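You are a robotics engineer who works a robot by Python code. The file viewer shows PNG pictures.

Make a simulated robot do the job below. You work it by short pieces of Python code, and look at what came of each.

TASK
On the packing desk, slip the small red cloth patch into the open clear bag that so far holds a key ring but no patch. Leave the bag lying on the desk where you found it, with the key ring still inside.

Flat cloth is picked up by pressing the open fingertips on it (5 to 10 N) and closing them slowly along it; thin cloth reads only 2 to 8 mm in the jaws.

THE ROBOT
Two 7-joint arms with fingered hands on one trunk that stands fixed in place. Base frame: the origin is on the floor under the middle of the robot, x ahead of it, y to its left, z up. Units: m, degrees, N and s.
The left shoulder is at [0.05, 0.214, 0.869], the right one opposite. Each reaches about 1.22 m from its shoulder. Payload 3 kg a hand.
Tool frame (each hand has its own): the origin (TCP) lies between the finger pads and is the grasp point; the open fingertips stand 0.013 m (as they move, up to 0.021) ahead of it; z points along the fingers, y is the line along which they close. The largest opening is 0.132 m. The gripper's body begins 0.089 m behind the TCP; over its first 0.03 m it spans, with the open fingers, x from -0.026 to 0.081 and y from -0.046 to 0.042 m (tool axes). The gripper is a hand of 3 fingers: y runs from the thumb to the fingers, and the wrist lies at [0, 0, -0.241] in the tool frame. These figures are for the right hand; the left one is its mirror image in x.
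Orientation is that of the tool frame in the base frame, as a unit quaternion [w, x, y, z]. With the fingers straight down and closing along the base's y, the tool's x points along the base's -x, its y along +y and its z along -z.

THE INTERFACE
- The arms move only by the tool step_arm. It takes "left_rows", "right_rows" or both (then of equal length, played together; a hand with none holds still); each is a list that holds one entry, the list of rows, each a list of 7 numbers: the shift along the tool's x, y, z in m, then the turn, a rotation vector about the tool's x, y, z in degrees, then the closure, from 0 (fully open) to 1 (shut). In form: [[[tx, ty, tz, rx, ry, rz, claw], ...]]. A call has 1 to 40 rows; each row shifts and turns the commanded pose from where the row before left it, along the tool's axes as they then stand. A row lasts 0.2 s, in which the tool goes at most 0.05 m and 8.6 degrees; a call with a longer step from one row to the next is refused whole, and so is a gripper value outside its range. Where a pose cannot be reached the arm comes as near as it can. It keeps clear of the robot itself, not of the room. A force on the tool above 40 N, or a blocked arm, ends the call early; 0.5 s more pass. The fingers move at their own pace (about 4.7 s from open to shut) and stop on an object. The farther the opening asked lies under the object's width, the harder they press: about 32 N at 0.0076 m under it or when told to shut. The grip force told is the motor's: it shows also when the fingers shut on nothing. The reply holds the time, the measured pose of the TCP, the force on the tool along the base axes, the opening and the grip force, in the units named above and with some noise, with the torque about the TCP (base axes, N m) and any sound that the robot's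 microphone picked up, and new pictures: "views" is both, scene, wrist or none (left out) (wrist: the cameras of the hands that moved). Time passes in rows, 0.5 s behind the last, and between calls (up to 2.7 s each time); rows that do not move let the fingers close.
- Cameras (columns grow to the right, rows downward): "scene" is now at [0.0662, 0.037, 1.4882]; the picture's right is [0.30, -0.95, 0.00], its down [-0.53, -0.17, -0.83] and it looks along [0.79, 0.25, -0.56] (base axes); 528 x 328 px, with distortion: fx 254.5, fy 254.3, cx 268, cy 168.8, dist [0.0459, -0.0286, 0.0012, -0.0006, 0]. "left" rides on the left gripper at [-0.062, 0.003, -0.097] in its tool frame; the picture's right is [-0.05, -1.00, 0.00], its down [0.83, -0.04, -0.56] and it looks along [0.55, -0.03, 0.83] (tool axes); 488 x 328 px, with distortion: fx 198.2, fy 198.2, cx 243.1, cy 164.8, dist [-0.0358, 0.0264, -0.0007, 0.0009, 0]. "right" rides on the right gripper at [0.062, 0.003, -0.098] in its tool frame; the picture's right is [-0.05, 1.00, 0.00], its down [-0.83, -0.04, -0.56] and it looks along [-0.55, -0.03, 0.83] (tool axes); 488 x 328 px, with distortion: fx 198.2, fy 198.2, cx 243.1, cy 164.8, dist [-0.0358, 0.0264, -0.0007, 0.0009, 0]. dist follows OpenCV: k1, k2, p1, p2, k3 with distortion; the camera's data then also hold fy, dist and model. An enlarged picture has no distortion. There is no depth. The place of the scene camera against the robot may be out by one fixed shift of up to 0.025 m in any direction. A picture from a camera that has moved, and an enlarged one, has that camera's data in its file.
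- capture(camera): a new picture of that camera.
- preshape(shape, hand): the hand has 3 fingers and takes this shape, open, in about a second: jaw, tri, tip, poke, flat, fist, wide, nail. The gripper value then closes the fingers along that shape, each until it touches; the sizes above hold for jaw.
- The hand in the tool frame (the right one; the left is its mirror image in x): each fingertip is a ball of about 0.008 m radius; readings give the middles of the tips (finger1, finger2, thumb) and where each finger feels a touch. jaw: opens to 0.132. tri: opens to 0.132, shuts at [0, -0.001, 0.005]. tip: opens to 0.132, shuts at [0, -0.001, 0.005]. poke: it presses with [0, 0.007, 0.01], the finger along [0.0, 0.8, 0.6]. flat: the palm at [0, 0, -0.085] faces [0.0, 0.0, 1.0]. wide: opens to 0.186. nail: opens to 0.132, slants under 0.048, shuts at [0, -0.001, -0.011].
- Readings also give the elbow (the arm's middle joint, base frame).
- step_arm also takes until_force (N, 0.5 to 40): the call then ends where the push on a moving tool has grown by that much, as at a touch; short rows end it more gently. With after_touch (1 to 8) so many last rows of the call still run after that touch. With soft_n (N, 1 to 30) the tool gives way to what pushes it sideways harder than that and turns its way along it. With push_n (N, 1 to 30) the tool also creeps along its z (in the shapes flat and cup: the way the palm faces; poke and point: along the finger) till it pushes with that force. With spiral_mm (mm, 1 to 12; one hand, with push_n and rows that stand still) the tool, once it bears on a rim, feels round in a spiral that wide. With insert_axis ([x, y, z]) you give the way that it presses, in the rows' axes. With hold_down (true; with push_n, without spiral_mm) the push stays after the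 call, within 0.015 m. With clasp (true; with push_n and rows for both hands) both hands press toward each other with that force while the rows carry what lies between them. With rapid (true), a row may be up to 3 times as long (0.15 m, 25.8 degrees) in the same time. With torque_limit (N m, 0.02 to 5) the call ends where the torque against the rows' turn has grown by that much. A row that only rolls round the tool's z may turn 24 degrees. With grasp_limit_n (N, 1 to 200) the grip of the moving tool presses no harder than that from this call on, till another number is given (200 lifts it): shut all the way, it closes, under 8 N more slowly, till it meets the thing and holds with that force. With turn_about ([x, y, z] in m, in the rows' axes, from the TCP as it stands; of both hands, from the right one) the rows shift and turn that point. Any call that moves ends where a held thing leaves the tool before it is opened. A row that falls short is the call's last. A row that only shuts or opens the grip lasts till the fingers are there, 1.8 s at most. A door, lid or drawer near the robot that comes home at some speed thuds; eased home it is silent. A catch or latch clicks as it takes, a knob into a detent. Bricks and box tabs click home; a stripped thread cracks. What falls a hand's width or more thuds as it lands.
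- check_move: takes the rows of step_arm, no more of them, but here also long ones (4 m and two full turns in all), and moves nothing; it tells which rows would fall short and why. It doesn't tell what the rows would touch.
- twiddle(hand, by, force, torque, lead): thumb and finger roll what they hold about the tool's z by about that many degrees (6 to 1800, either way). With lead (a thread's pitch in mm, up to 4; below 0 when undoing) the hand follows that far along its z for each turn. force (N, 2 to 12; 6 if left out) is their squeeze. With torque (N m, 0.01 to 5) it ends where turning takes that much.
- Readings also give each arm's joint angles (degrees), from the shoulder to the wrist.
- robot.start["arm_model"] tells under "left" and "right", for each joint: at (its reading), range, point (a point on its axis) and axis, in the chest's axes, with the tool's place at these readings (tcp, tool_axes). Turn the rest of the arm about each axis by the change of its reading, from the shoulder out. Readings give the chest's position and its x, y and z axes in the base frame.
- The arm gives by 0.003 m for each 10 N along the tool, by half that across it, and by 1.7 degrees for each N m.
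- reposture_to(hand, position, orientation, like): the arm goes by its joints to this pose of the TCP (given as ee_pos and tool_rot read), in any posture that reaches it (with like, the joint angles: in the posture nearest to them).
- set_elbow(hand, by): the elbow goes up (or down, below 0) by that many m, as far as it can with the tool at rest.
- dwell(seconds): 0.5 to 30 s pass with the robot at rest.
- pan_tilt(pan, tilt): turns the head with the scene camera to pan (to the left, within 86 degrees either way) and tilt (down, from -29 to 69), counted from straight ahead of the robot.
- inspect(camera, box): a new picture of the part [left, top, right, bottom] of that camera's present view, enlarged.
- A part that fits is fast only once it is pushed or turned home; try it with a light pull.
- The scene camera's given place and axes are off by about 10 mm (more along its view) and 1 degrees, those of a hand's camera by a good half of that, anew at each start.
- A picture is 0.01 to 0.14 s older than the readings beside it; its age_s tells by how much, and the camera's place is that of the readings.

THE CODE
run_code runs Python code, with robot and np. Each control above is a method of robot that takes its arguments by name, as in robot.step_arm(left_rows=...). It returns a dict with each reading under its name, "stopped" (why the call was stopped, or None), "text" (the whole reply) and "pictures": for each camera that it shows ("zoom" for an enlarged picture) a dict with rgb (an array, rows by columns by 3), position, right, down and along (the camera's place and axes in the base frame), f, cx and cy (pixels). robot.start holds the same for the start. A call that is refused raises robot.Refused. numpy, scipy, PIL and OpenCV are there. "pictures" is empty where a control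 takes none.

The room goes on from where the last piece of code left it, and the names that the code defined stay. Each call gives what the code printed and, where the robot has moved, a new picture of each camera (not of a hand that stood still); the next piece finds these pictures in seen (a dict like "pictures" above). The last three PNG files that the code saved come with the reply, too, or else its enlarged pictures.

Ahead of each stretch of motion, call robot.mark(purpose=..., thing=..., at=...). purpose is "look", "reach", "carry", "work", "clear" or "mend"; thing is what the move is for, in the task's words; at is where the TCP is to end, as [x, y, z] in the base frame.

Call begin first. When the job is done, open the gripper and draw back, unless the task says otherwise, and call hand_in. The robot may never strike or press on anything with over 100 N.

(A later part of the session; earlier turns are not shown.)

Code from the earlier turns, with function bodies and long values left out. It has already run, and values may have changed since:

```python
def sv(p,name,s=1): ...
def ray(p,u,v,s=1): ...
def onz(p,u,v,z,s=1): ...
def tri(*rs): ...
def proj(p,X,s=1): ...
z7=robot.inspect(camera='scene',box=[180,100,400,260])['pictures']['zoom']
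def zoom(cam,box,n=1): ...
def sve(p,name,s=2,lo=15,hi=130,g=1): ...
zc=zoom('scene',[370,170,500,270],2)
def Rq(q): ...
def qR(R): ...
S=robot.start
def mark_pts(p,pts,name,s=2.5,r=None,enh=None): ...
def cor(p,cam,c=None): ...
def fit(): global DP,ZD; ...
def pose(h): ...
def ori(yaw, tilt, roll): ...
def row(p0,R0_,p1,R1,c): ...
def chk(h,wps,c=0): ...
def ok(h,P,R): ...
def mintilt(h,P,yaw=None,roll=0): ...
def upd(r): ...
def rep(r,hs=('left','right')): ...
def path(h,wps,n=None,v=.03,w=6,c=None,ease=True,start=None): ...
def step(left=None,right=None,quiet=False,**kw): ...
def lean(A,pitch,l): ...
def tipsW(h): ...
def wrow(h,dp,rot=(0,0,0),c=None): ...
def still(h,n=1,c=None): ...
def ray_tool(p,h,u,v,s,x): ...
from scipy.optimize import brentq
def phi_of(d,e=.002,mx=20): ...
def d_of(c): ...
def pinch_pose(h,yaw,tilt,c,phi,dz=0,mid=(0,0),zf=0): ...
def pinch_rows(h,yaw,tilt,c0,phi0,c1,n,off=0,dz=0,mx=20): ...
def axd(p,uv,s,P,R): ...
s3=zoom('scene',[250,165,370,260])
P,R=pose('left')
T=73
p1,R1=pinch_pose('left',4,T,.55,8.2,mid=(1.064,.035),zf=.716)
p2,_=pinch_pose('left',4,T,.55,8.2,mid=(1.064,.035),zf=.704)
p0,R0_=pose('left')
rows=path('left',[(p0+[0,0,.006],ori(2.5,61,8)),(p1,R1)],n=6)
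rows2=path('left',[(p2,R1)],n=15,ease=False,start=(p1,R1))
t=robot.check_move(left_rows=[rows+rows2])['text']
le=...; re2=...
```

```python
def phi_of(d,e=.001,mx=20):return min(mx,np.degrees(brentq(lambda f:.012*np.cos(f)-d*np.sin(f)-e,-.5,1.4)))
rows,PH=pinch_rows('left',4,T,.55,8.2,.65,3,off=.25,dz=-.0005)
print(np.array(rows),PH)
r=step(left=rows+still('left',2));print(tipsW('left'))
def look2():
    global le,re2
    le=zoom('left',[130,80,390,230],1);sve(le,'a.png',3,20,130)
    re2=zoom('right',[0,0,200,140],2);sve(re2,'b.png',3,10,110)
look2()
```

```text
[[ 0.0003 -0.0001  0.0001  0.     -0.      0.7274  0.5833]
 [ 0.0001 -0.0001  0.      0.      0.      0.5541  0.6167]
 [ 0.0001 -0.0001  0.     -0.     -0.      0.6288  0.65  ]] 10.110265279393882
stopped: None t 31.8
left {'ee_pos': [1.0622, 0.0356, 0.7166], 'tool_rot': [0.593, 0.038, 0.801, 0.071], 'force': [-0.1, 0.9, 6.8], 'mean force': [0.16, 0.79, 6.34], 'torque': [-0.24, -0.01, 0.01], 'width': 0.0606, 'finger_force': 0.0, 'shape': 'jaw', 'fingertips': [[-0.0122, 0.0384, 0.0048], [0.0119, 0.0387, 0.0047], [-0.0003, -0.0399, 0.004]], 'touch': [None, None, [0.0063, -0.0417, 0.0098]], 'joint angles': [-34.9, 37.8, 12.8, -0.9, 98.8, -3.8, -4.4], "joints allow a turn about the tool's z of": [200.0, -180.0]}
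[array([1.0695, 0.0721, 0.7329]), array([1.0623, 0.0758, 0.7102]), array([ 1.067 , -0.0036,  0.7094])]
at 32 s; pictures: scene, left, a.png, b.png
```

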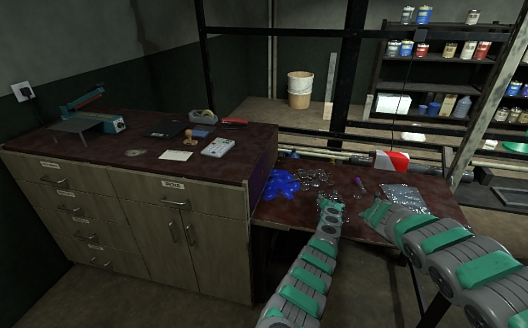

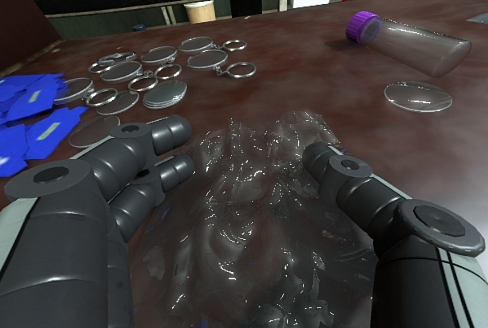

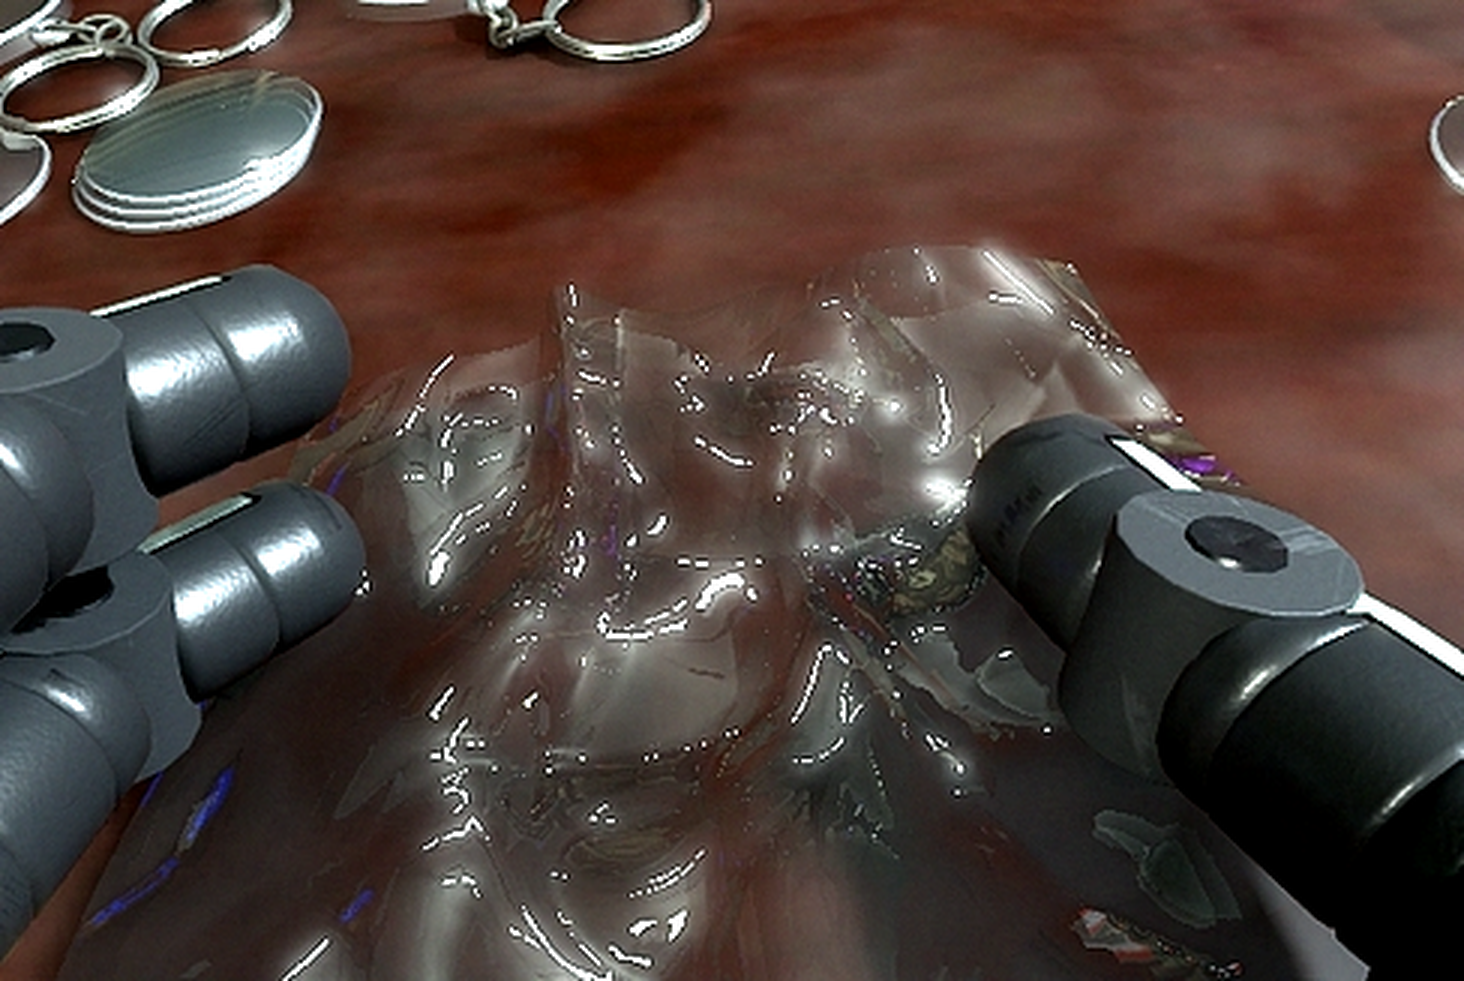

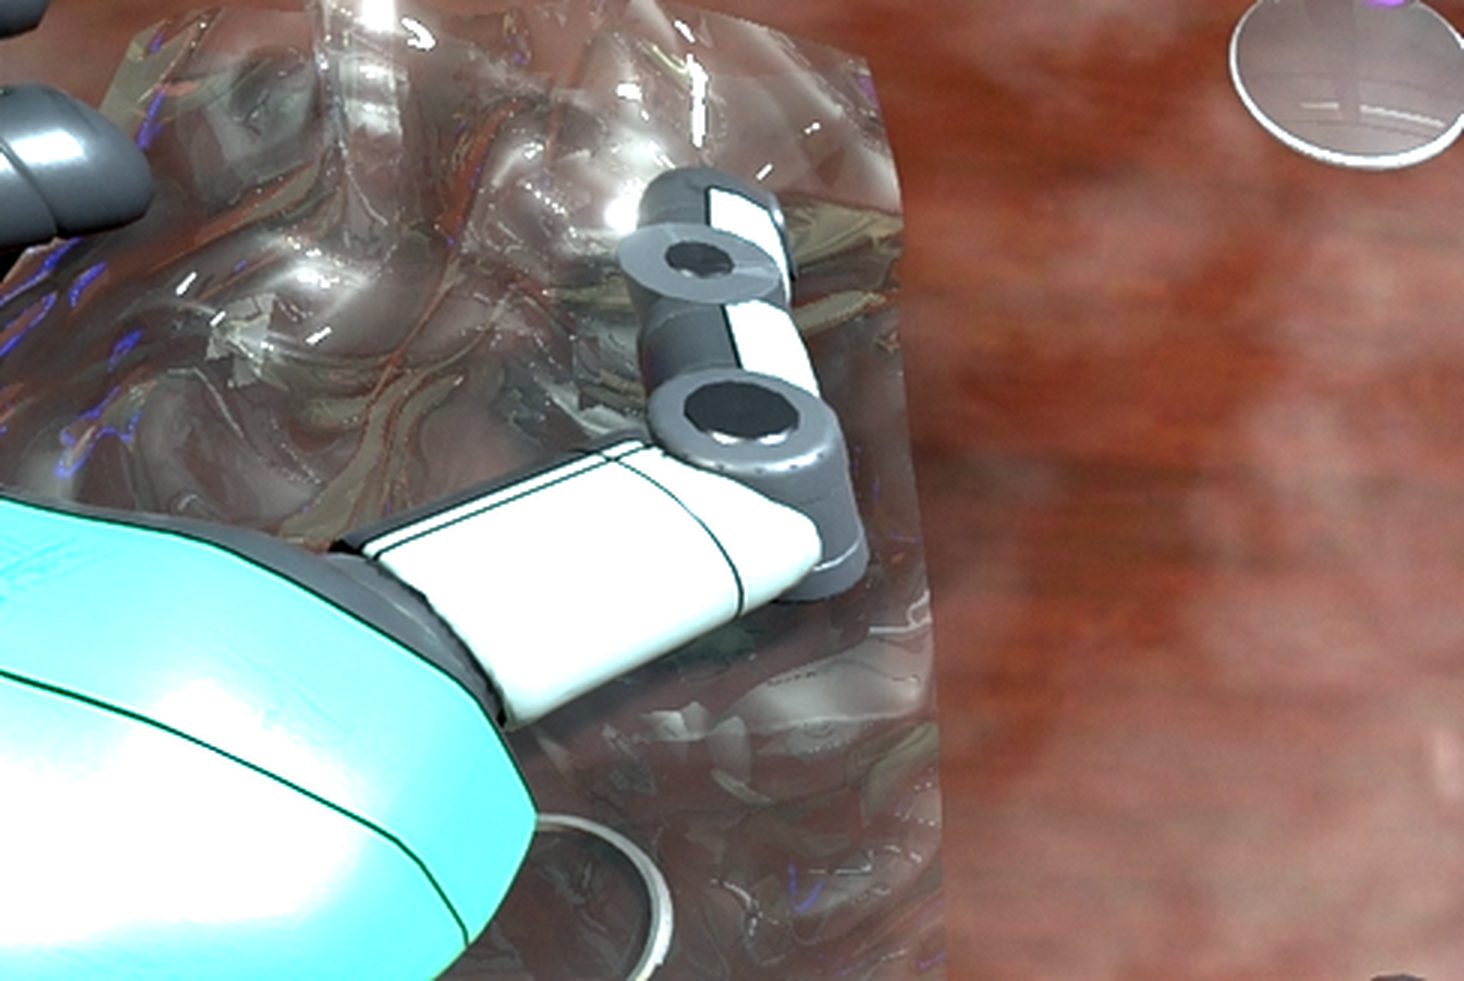

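```python
q=zoom('left',[175,100,345,170],3);sve(q,'a.png',3,25,110)
q=zoom('right',[0,0,110,50],3);sve(q,'b.png',3,20,100)
q=zoom('scene',[300,180,366,222],3);sve(q,'c.png',2.7,20,130)
```

```text
at 32 s; pictures: a.png, b.png, c.png
```

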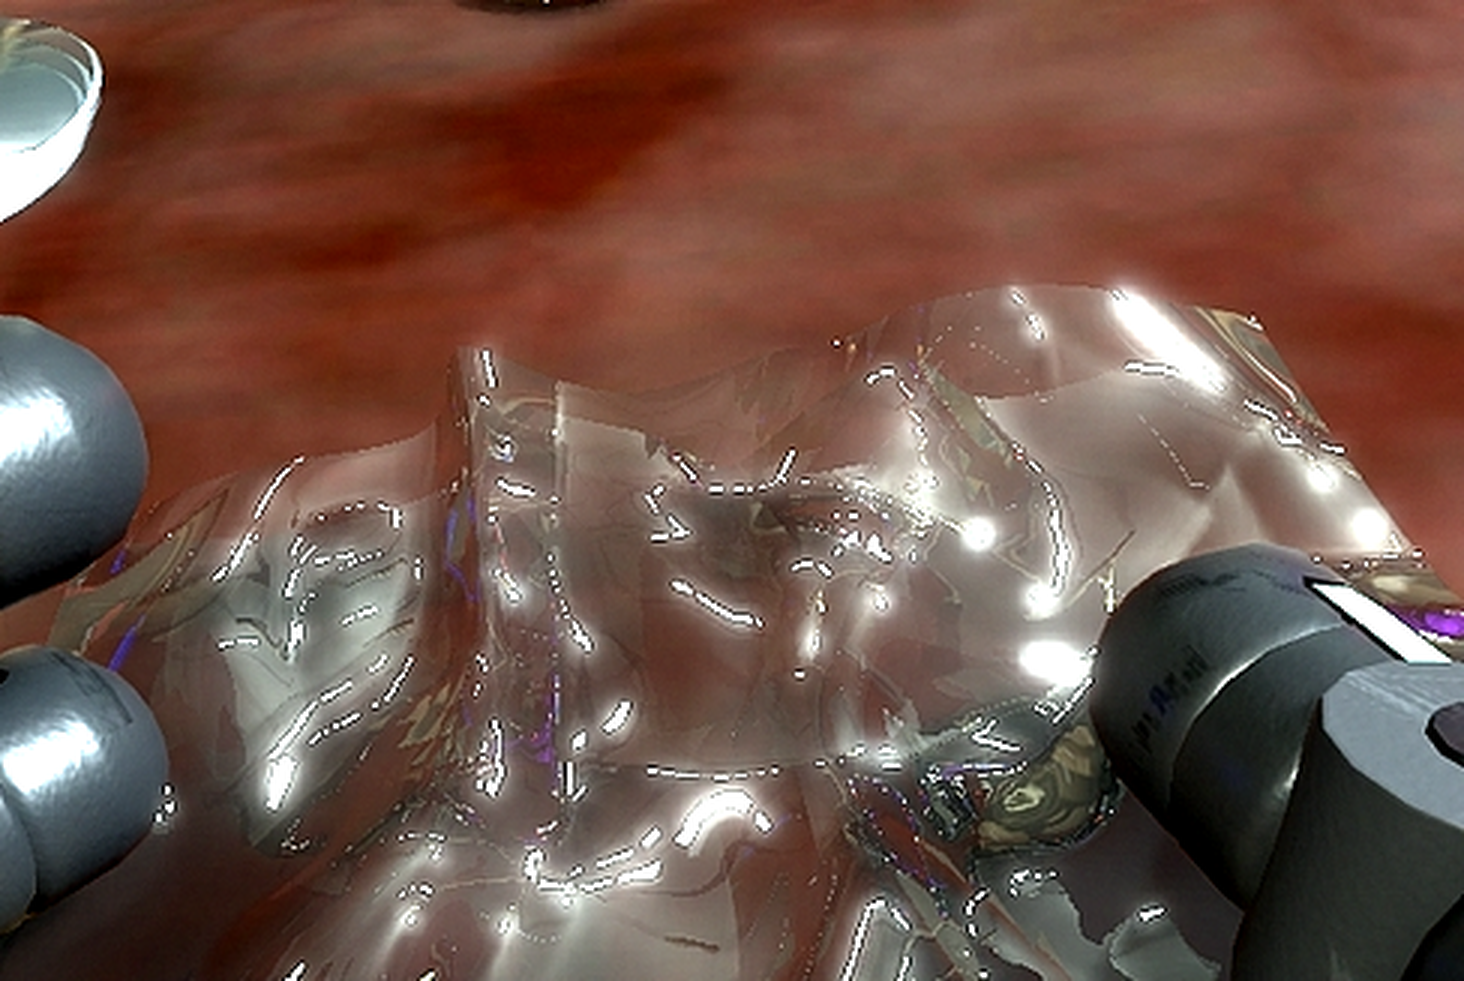

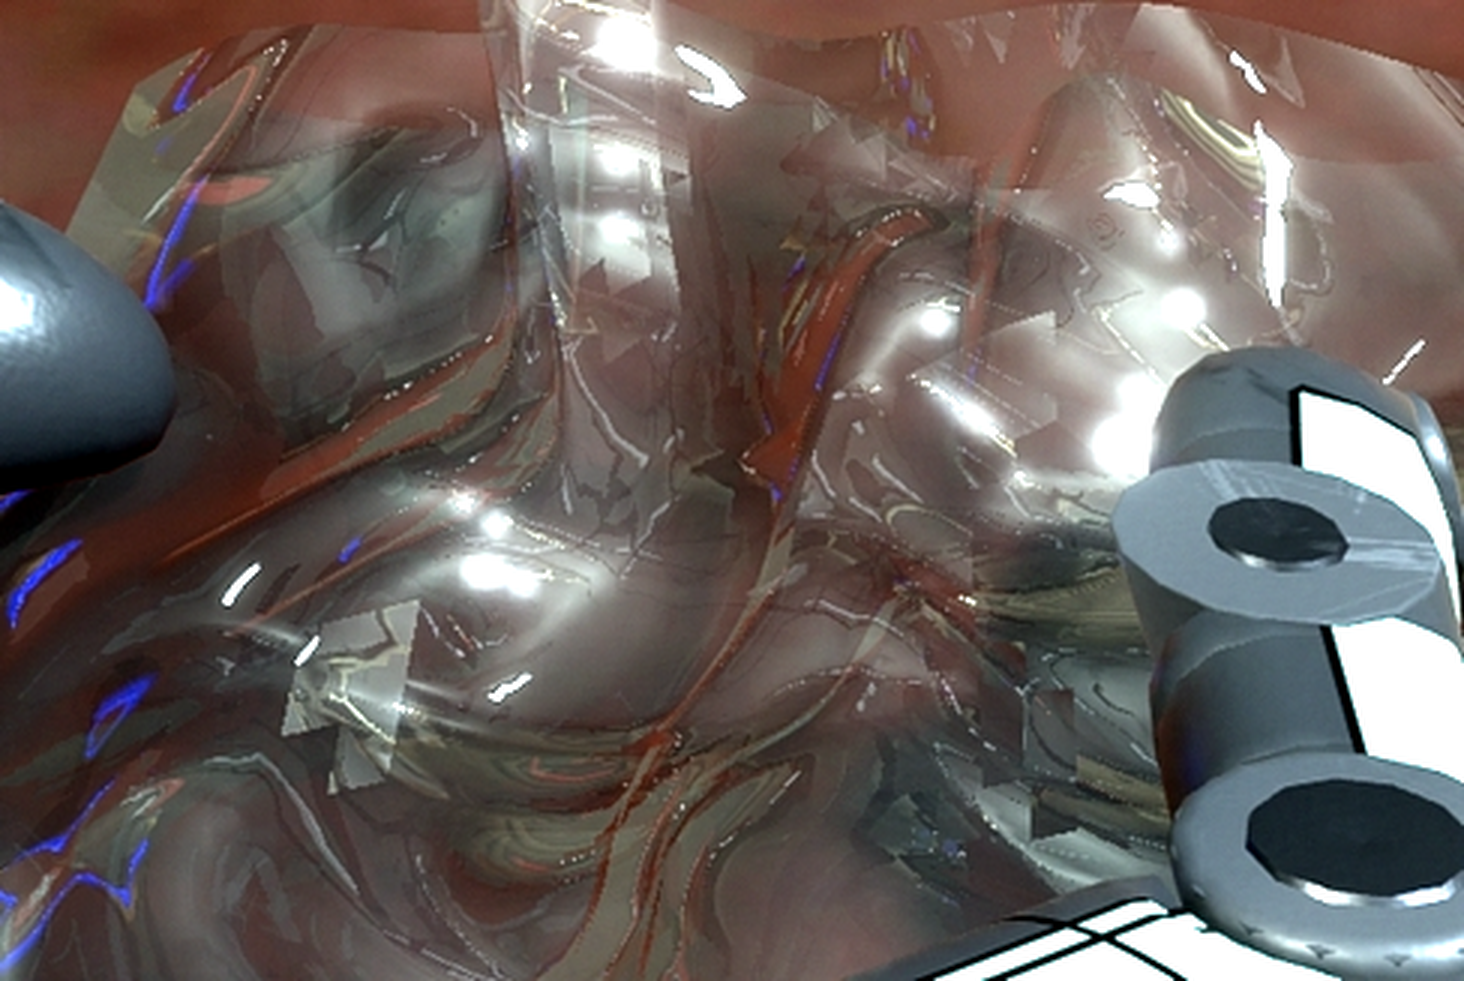

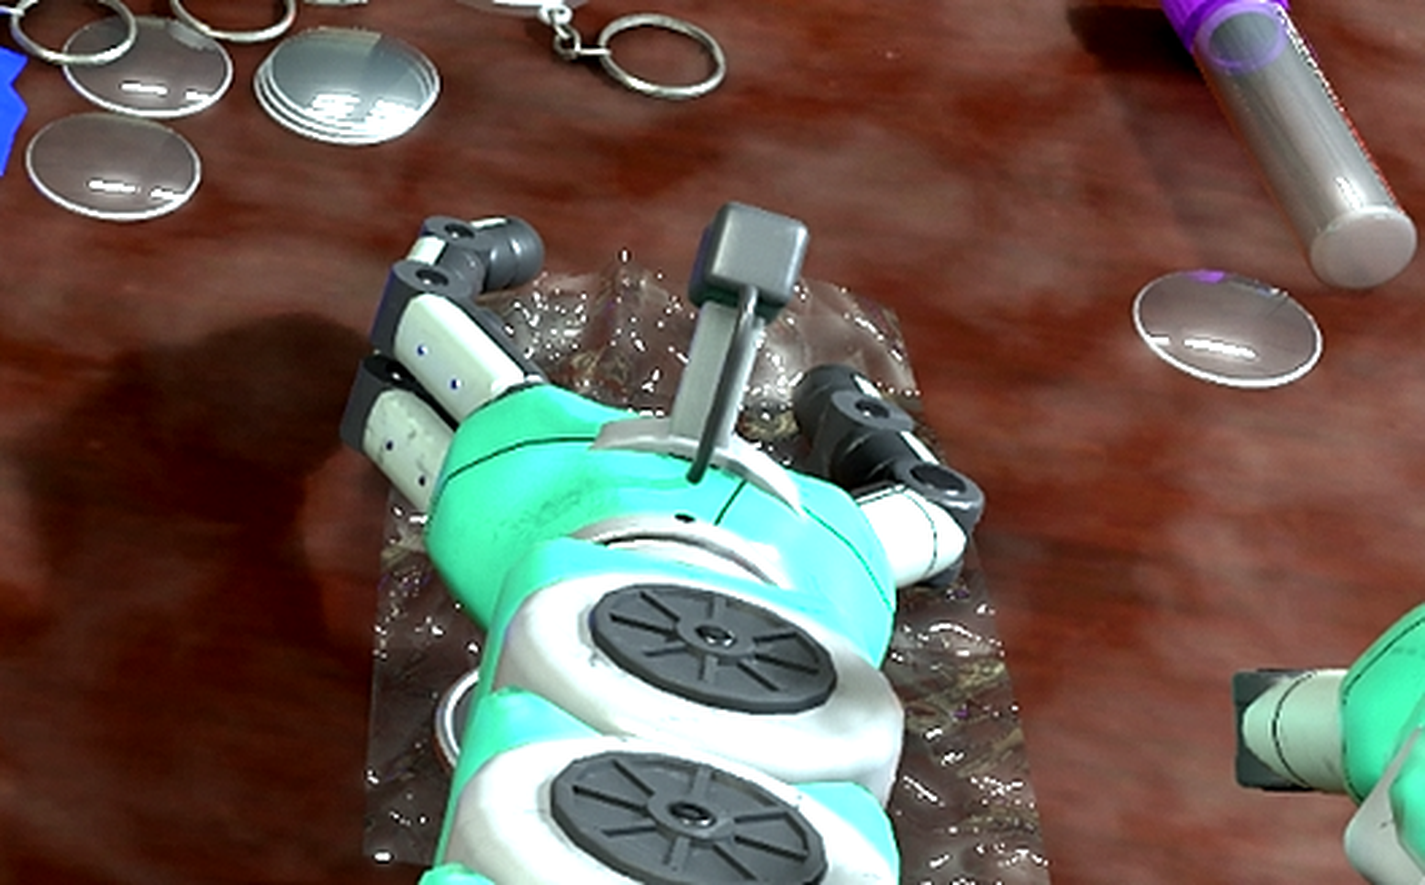

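```python
p1,R1=pinch_pose('left',4,T,.52,8.0,mid=(1.064,.037),zf=.720)
p0,R0_=pose('left')
rows=path('left',[(p1,R1)],n=3,start=(p0-[0,0,.002],R0_))
for x in rows:x[6]=.52
robot.mark(purpose='mend',thing='let the film of the clear bag lie flat again',at=[float(x) for x in p1])
r=step(left=rows+still('left',2,.52));print(tipsW('left'));look2()
```

```text
stopped: None t 32.9
left {'ee_pos': [1.0612, 0.0359, 0.7272], 'tool_rot': [0.588, 0.031, 0.806, 0.065], 'force': [-0.7, -0.4, 0.3], 'mean force': [-0.02, 0.04, 0.1], 'torque': [-0.01, 0.0, 0.02], 'width': 0.0636, 'finger_force': 0.0, 'shape': 'jaw', 'fingertips': [[-0.012, 0.04, 0.0054], [0.012, 0.0403, 0.0053], [0.0008, -0.0418, 0.0042]], 'joint angles': [-36.3, 36.9, 13.8, -0.1, 98.8, -3.6, -4.0], "joints allow a turn about the tool's z of": [200.0, -190.0]}
[array([1.069 , 0.0743, 0.7425]), array([1.0615, 0.0777, 0.72  ]), array([ 1.0661, -0.0051,  0.7193])]
at 33 s; pictures: scene, left, a.png, b.png
```

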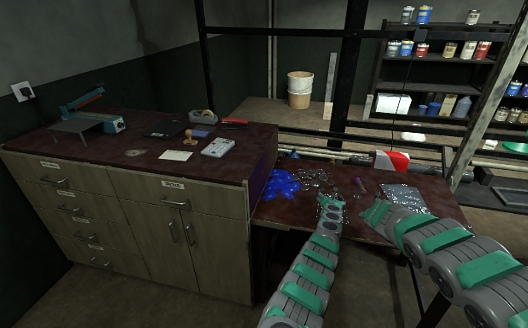

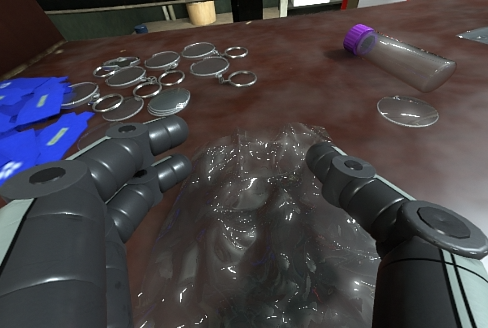

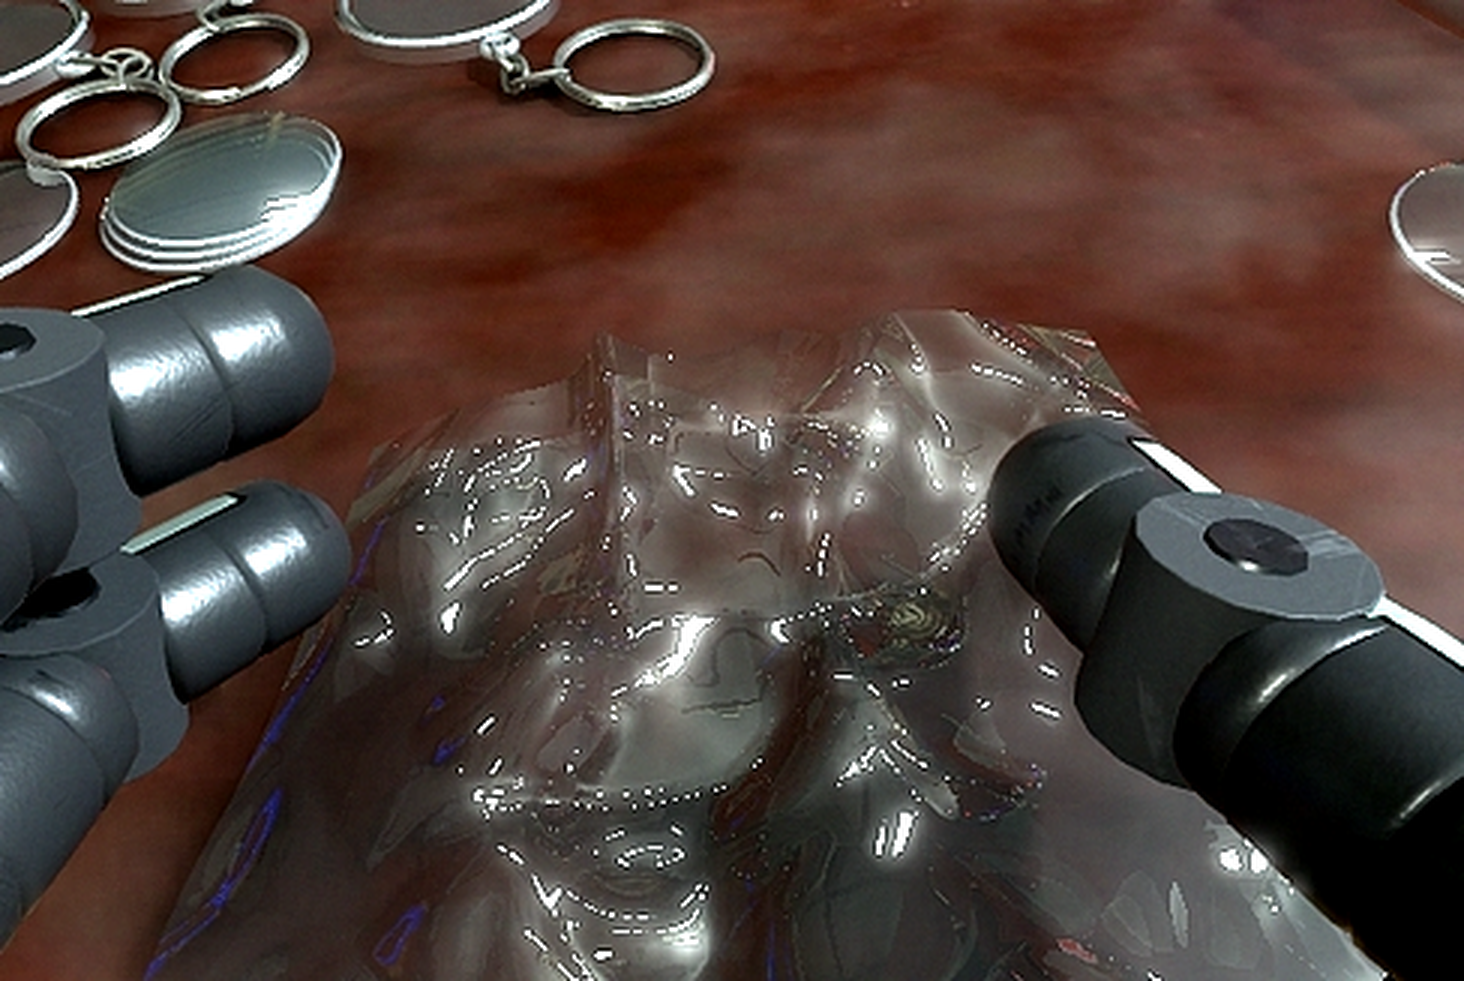

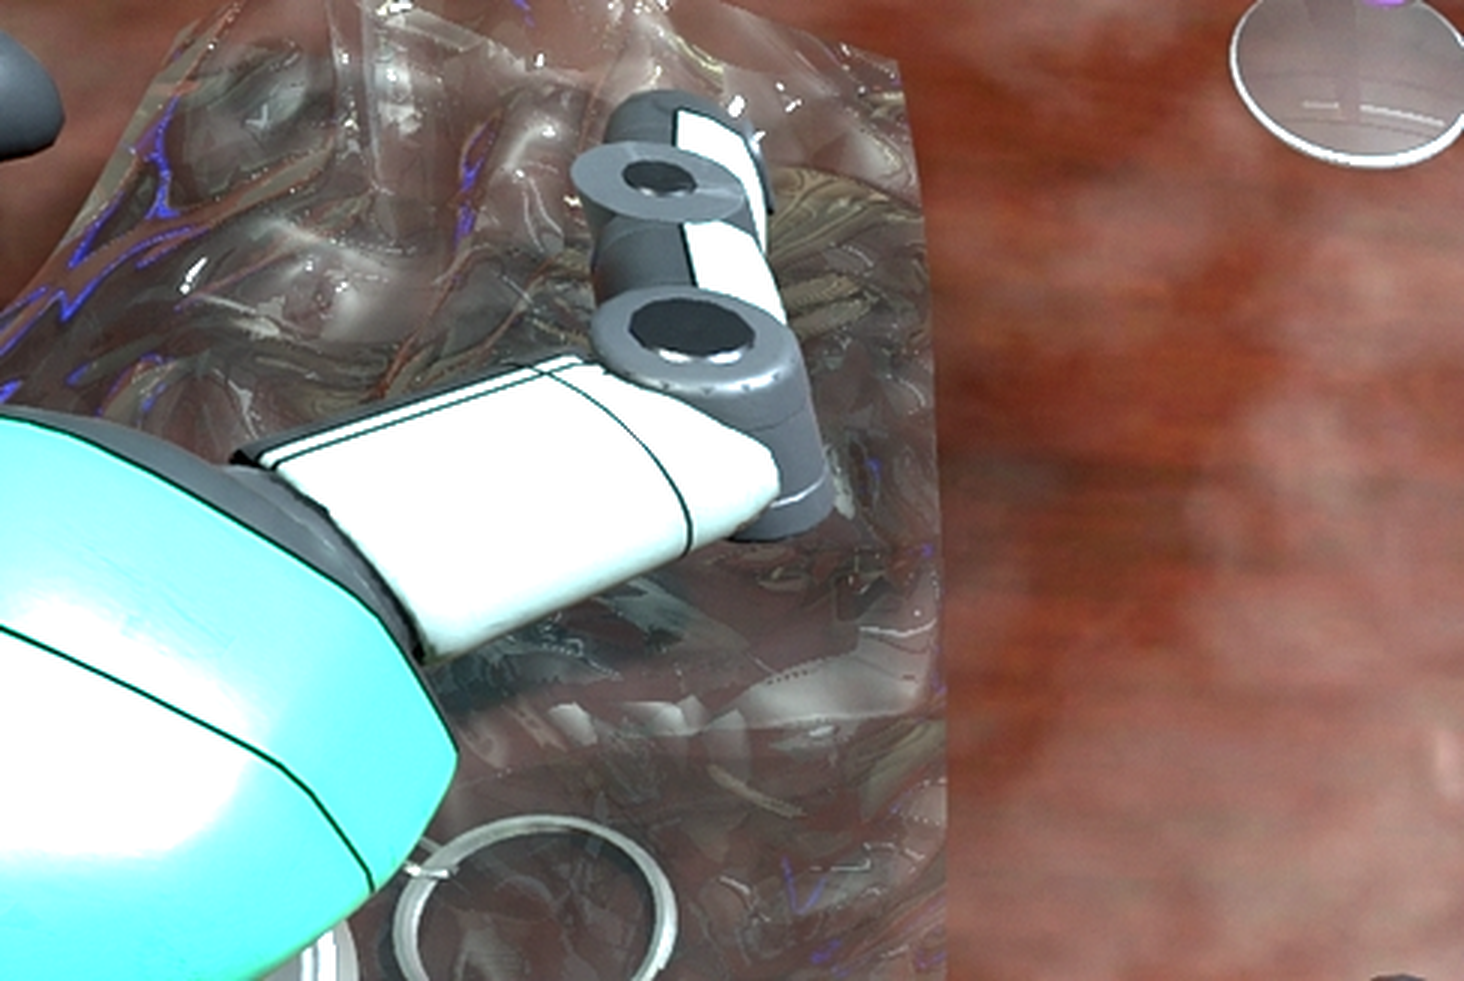

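```python
qa=zoom('left',[180,110,345,180],3);sve(qa,'a.png',3,25,110)
qb=zoom('right',[0,0,130,60],3);sve(qb,'b.png',3,20,100)
qc=zoom('scene',[300,180,366,222],3);sve(qc,'c.png',2.7,20,130)
```

```text
at 33 s; pictures: a.png, b.png, c.png
```

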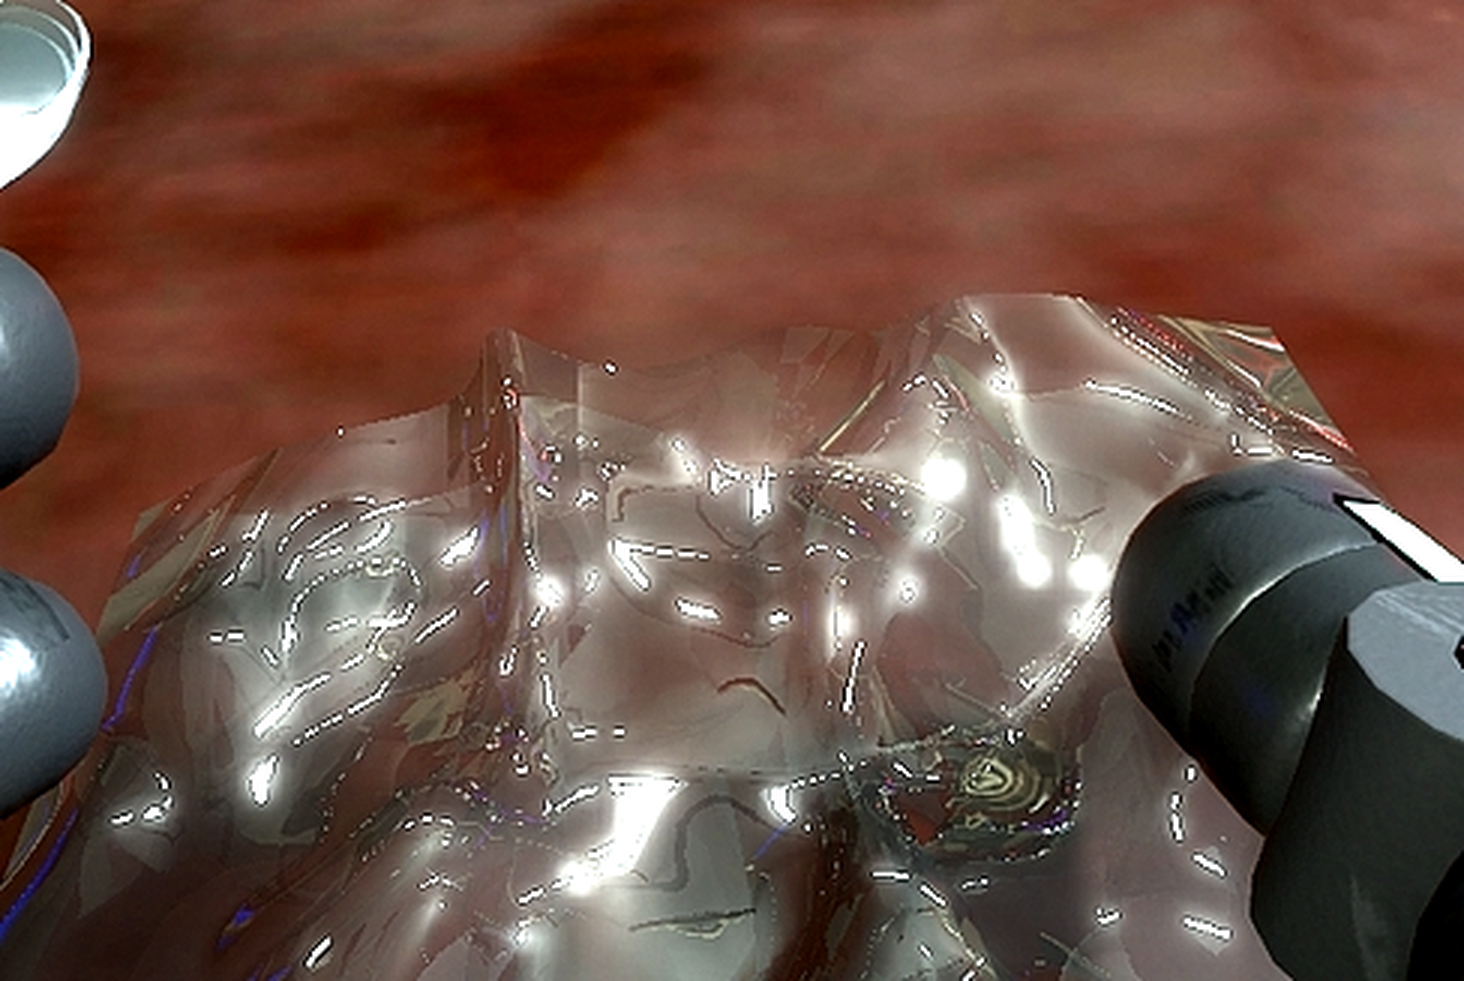

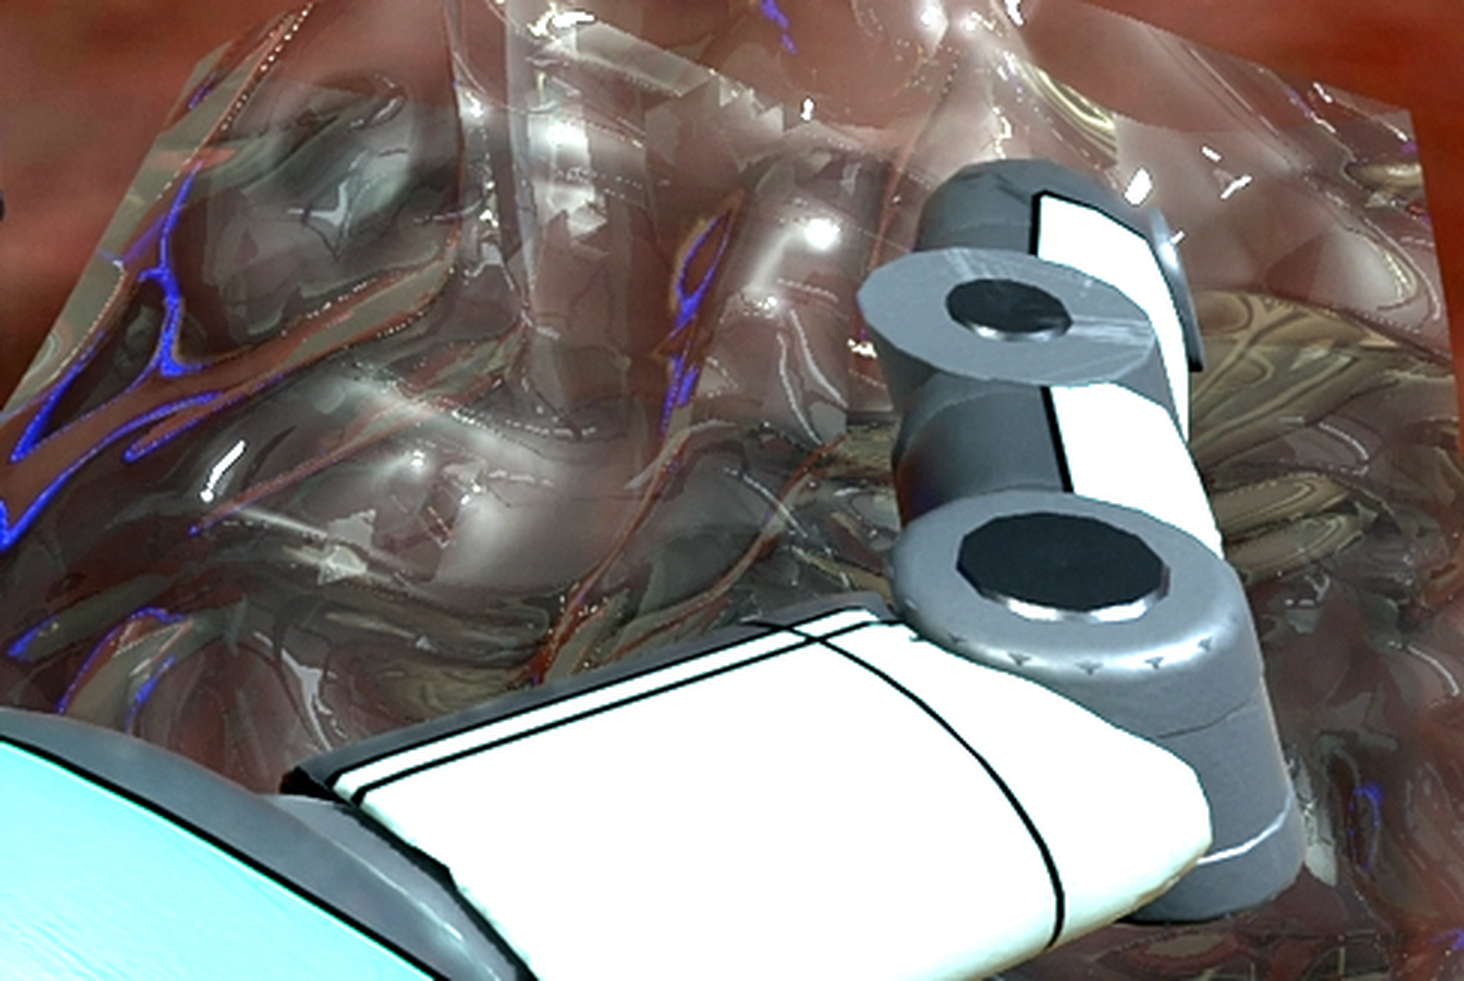

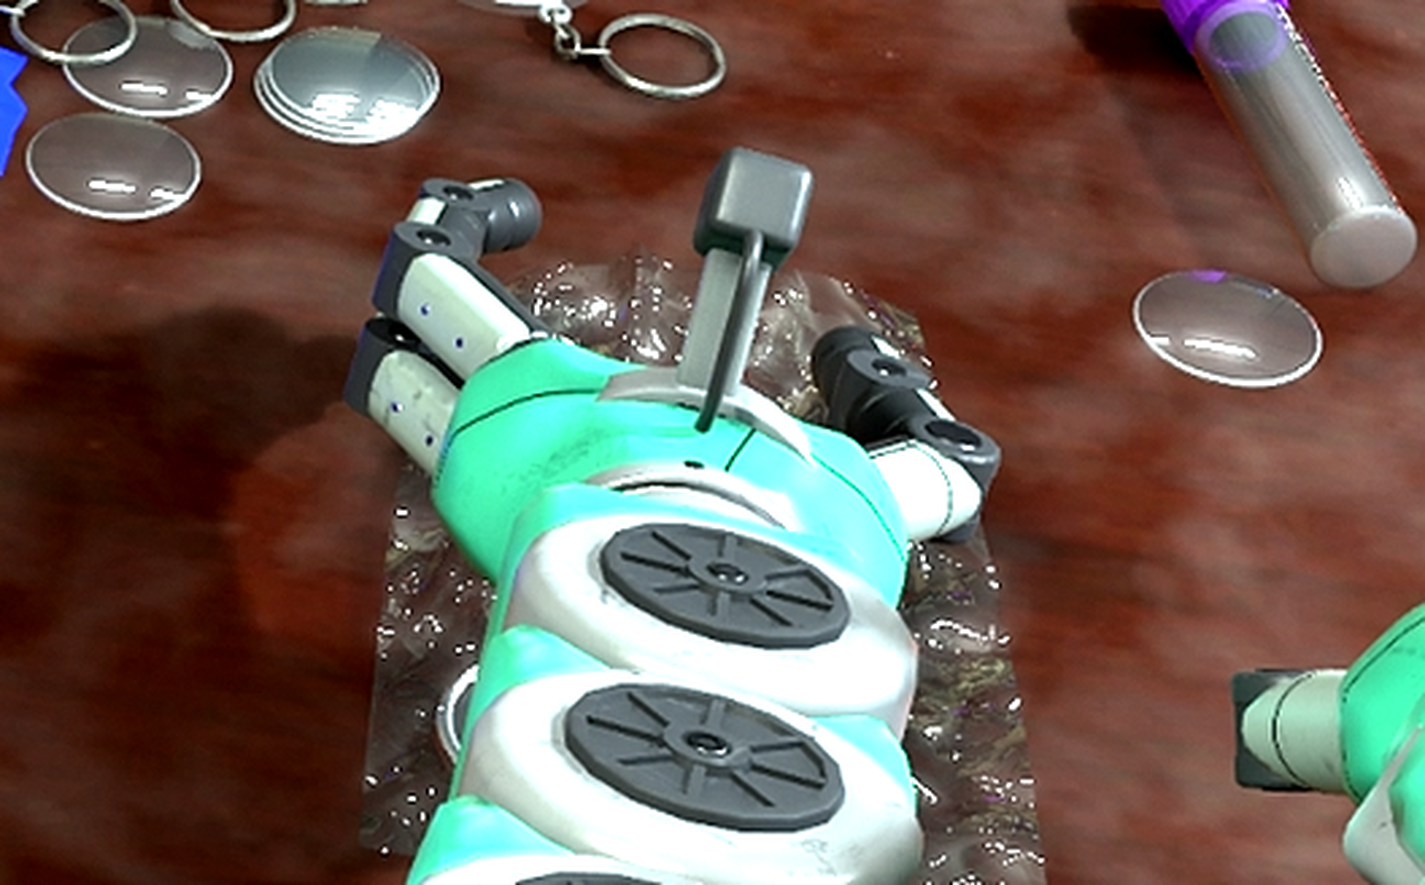

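```python
A_,B_,C_=cor(qa,'left'),cor(qb,'right'),cor(qc,'scene')
print('FR',tri(ray(A_,1273,328,3),ray(B_,1410,112,3),ray(C_,917,315,2.7)))
print('FL',tri(ray(A_,138,513,3),ray(B_,195,63,3)))
print('bottom ridge',tri(ray(A_,525,396,3),ray(B_,520,-5,3)))
print('top ridge',tri(ray(A_,500,331,3),ray(C_,637,250,2.7)))
print('bottom edge mid-right',tri(ray(A_,1020,392,3),ray(B_,1120,118,3)))
def onplane(p,u,v,s,P0,n):
    o,d=ray(p,u,v,s);n=np.array(n,float);return o+d*((np.array(P0)-o)@n)/(d@n)
FR=tri(ray(A_,1273,328,3),ray(B_,1410,112,3))[0];FL=tri(ray(A_,138,513,3),ray(B_,195,63,3))[0]
n=np.cross(FL-FR,[0,0,1])
for nm,pts in(('top',[(270,450),(450,403),(500,331),(660,372),(800,326),(960,296),(1080,296)]),('bot',[(300,515),(450,490),(525,396),(660,435),(760,462),(880,445),(1020,392),(1150,375)])):
    print(nm);print(np.array([onplane(A_,*uv,3,FR,n) for uv in pts]).T)
```

```text
FR (array([ 1.1153, -0.0182,  0.7004]), [0.001354298396351416, 0.0005723326709756404, 0.0011165843525258352])
FL (array([1.1044, 0.0828, 0.6938]), [0.0009487197893845225, 0.0009487197893844295])
bottom ridge (array([1.0993, 0.045 , 0.7108]), [0.0010510166230991926, 0.0010510166230992327])
top ridge (array([1.096 , 0.0451, 0.7196]), [0.0016159629842313942, 0.0016159629842315826])
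bottom edge mid-right (array([1.1071, 0.0046, 0.7022]), [0.0008857691356841561, 0.0008857691356839153])
top
[[ 1.1059  1.1077  1.1083  1.1098  1.1111  1.1126  1.1137]
 [ 0.069   0.0528  0.0476  0.0347  0.0228  0.0096 -0.0004]
 [ 0.701   0.704   0.7113  0.7048  0.7081  0.7094  0.7079]]
bot
[[ 1.106   1.1076  1.1084  1.1097  1.1107  1.1119  1.1132  1.1145]
 [ 0.0681  0.0542  0.0463  0.035   0.0262  0.0154  0.0034 -0.0079]
 [ 0.6926  0.6936  0.7039  0.6975  0.6928  0.6932  0.6978  0.6981]]
at 33 s; pictures: none, as the robot has not moved
```

```python
T=72;YAW=2
c0=(.149-.051)/.132;PH=phi_of(.051,mx=22)
MID=np.array([1.079,.0045])
pa,Ra=pinch_pose('left',YAW,T,c0,PH,mid=MID,zf=.731)
pb,_=pinch_pose('left',YAW,T,c0,PH,mid=MID,zf=.7105)
pe,Re=pinch_pose('left',YAW,T,1,22,mid=MID+[0,-.016],zf=.708)
print(chk('left',[(pa,Ra),(pb,Ra),(pe,Re)]))
p0,R0_=pose('left')
rows=path('left',[(p0+[.002,-.003,.009],R0_),(pa,Ra)],n=6,c=c0)
rows2=path('left',[(pb,Ra)],n=6,start=(pa,Ra))
for x in rows2:x[6]=c0
t=robot.check_move(left_rows=[rows+rows2])['text'];print(t)
```

```text
left hand would fall short: row 2, 3 (row 2: joint 2 at its end (1 is at the shoulder); short by 0.008 m and 0.0 degrees; no clear posture reaches the last pose from here; it does with the tool turned by [-4.0, 5.0, -13.0] degrees about the base axes)
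left fingertips at the last pose, as now bent (base frame): [[1.088, 0.019, 0.739], [1.081, 0.029, 0.719], [1.077, -0.051, 0.701]]
left hand would fall short: row 11 (row 11: joint 2 at its end (1 is at the shoulder); short by 0.004 m and 0.0 degrees; no clear posture reaches the last pose from here; it does with the tool turned by [-5.0, 3.0, -14.0] degrees about the base axes)
left fingertips at the last pose, as now bent (base frame): [[1.087, 0.04, 0.735], [1.079, 0.046, 0.713], [1.08, -0.036, 0.708]]
at 33 s; pictures: scene
```

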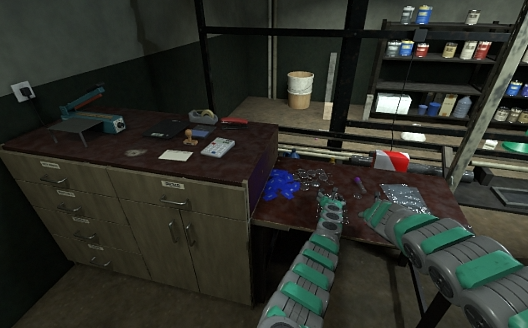

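```python
for YAW in(-6,-12,-18):
  for x in(1.072,1.076,1.080):
    MID=np.array([x,.0045]);e=np.array([np.sin(np.radians(YAW)),-np.cos(np.radians(YAW))])
    pa,Ra=pinch_pose('left',YAW,T,c0,PH,mid=MID,zf=.731)
    pb,_=pinch_pose('left',YAW,T,c0,PH,mid=MID,zf=.708)
    pe,Re=pinch_pose('left',YAW,T,1,22,mid=MID+.016*e,zf=.708)
    print(YAW,x,chk('left',[(pa,Ra),(pb,Ra),(pe,Re)]).split('\n')[0][:150])
```

```text
-6 1.072 every row is in reach
-6 1.076 every row is in reach
-6 1.08 every row is in reach
-12 1.072 every row is in reach
-12 1.076 every row is in reach
-12 1.08 every row is in reach
-18 1.072 every row is in reach
-18 1.076 every row is in reach
-18 1.08 every row is in reach
at 33 s; pictures: scene
```

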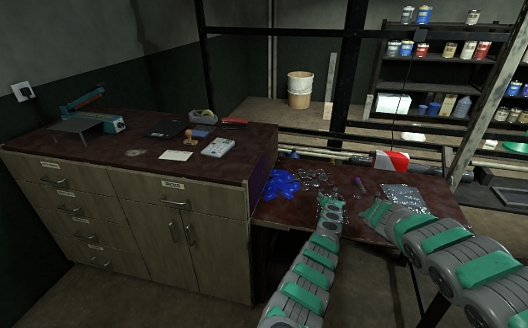

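```python
YAW=-7;MID=np.array([1.079,.005])
pa,Ra=pinch_pose('left',YAW,T,c0,PH,mid=MID,zf=.731)
pb,_=pinch_pose('left',YAW,T,c0,PH,mid=MID,zf=.7108)
p0,R0_=pose('left')
rows=path('left',[(p0+[.002,-.003,.009],R0_),(pa,Ra)],n=7,c=c0)
rows2=path('left',[(pb,Ra)],n=6,start=(pa,Ra))
for x in rows2:x[6]=c0
t=robot.check_move(left_rows=[rows+rows2])['text'];print(t)
if t.startswith('every'):
    robot.mark(purpose='reach',thing='the arched top film at the mouth of the clear bag',at=[float(x) for x in pb])
    r=step(left=rows+rows2+still('left',2,c0));print(tipsW('left'));look2()
```

```text
every row is in reach
left fingertips at the last pose, as now bent (base frame): [[1.092, 0.039, 0.735], [1.086, 0.045, 0.713], [1.073, -0.035, 0.709]]
stopped: None t 36.0
left {'ee_pos': [1.0775, 0.0049, 0.7176], 'tool_rot': [0.588, 0.134, 0.797, 0.025], 'force': [-0.3, -0.1, 0.2], 'mean force': [0.16, 0.2, 0.07], 'torque': [-0.04, 0.02, -0.01], 'width': 0.0338, 'finger_force': 0.1, 'shape': 'jaw', 'fingertips': [[-0.012, 0.0241, 0.0046], [0.0119, 0.0249, 0.0047], [0.0004, -0.0255, 0.0042]], 'joint angles': [-24.3, 36.9, 7.4, -0.5, 92.8, -0.5, -8.8], "joints allow a turn about the tool's z of": [210.0, -250.0]}
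[array([1.0896, 0.0246, 0.7321]), array([1.0833, 0.0312, 0.71  ]), array([ 1.0767, -0.02  ,  0.7109])]
at 36 s; pictures: scene, left, a.png, b.png
```

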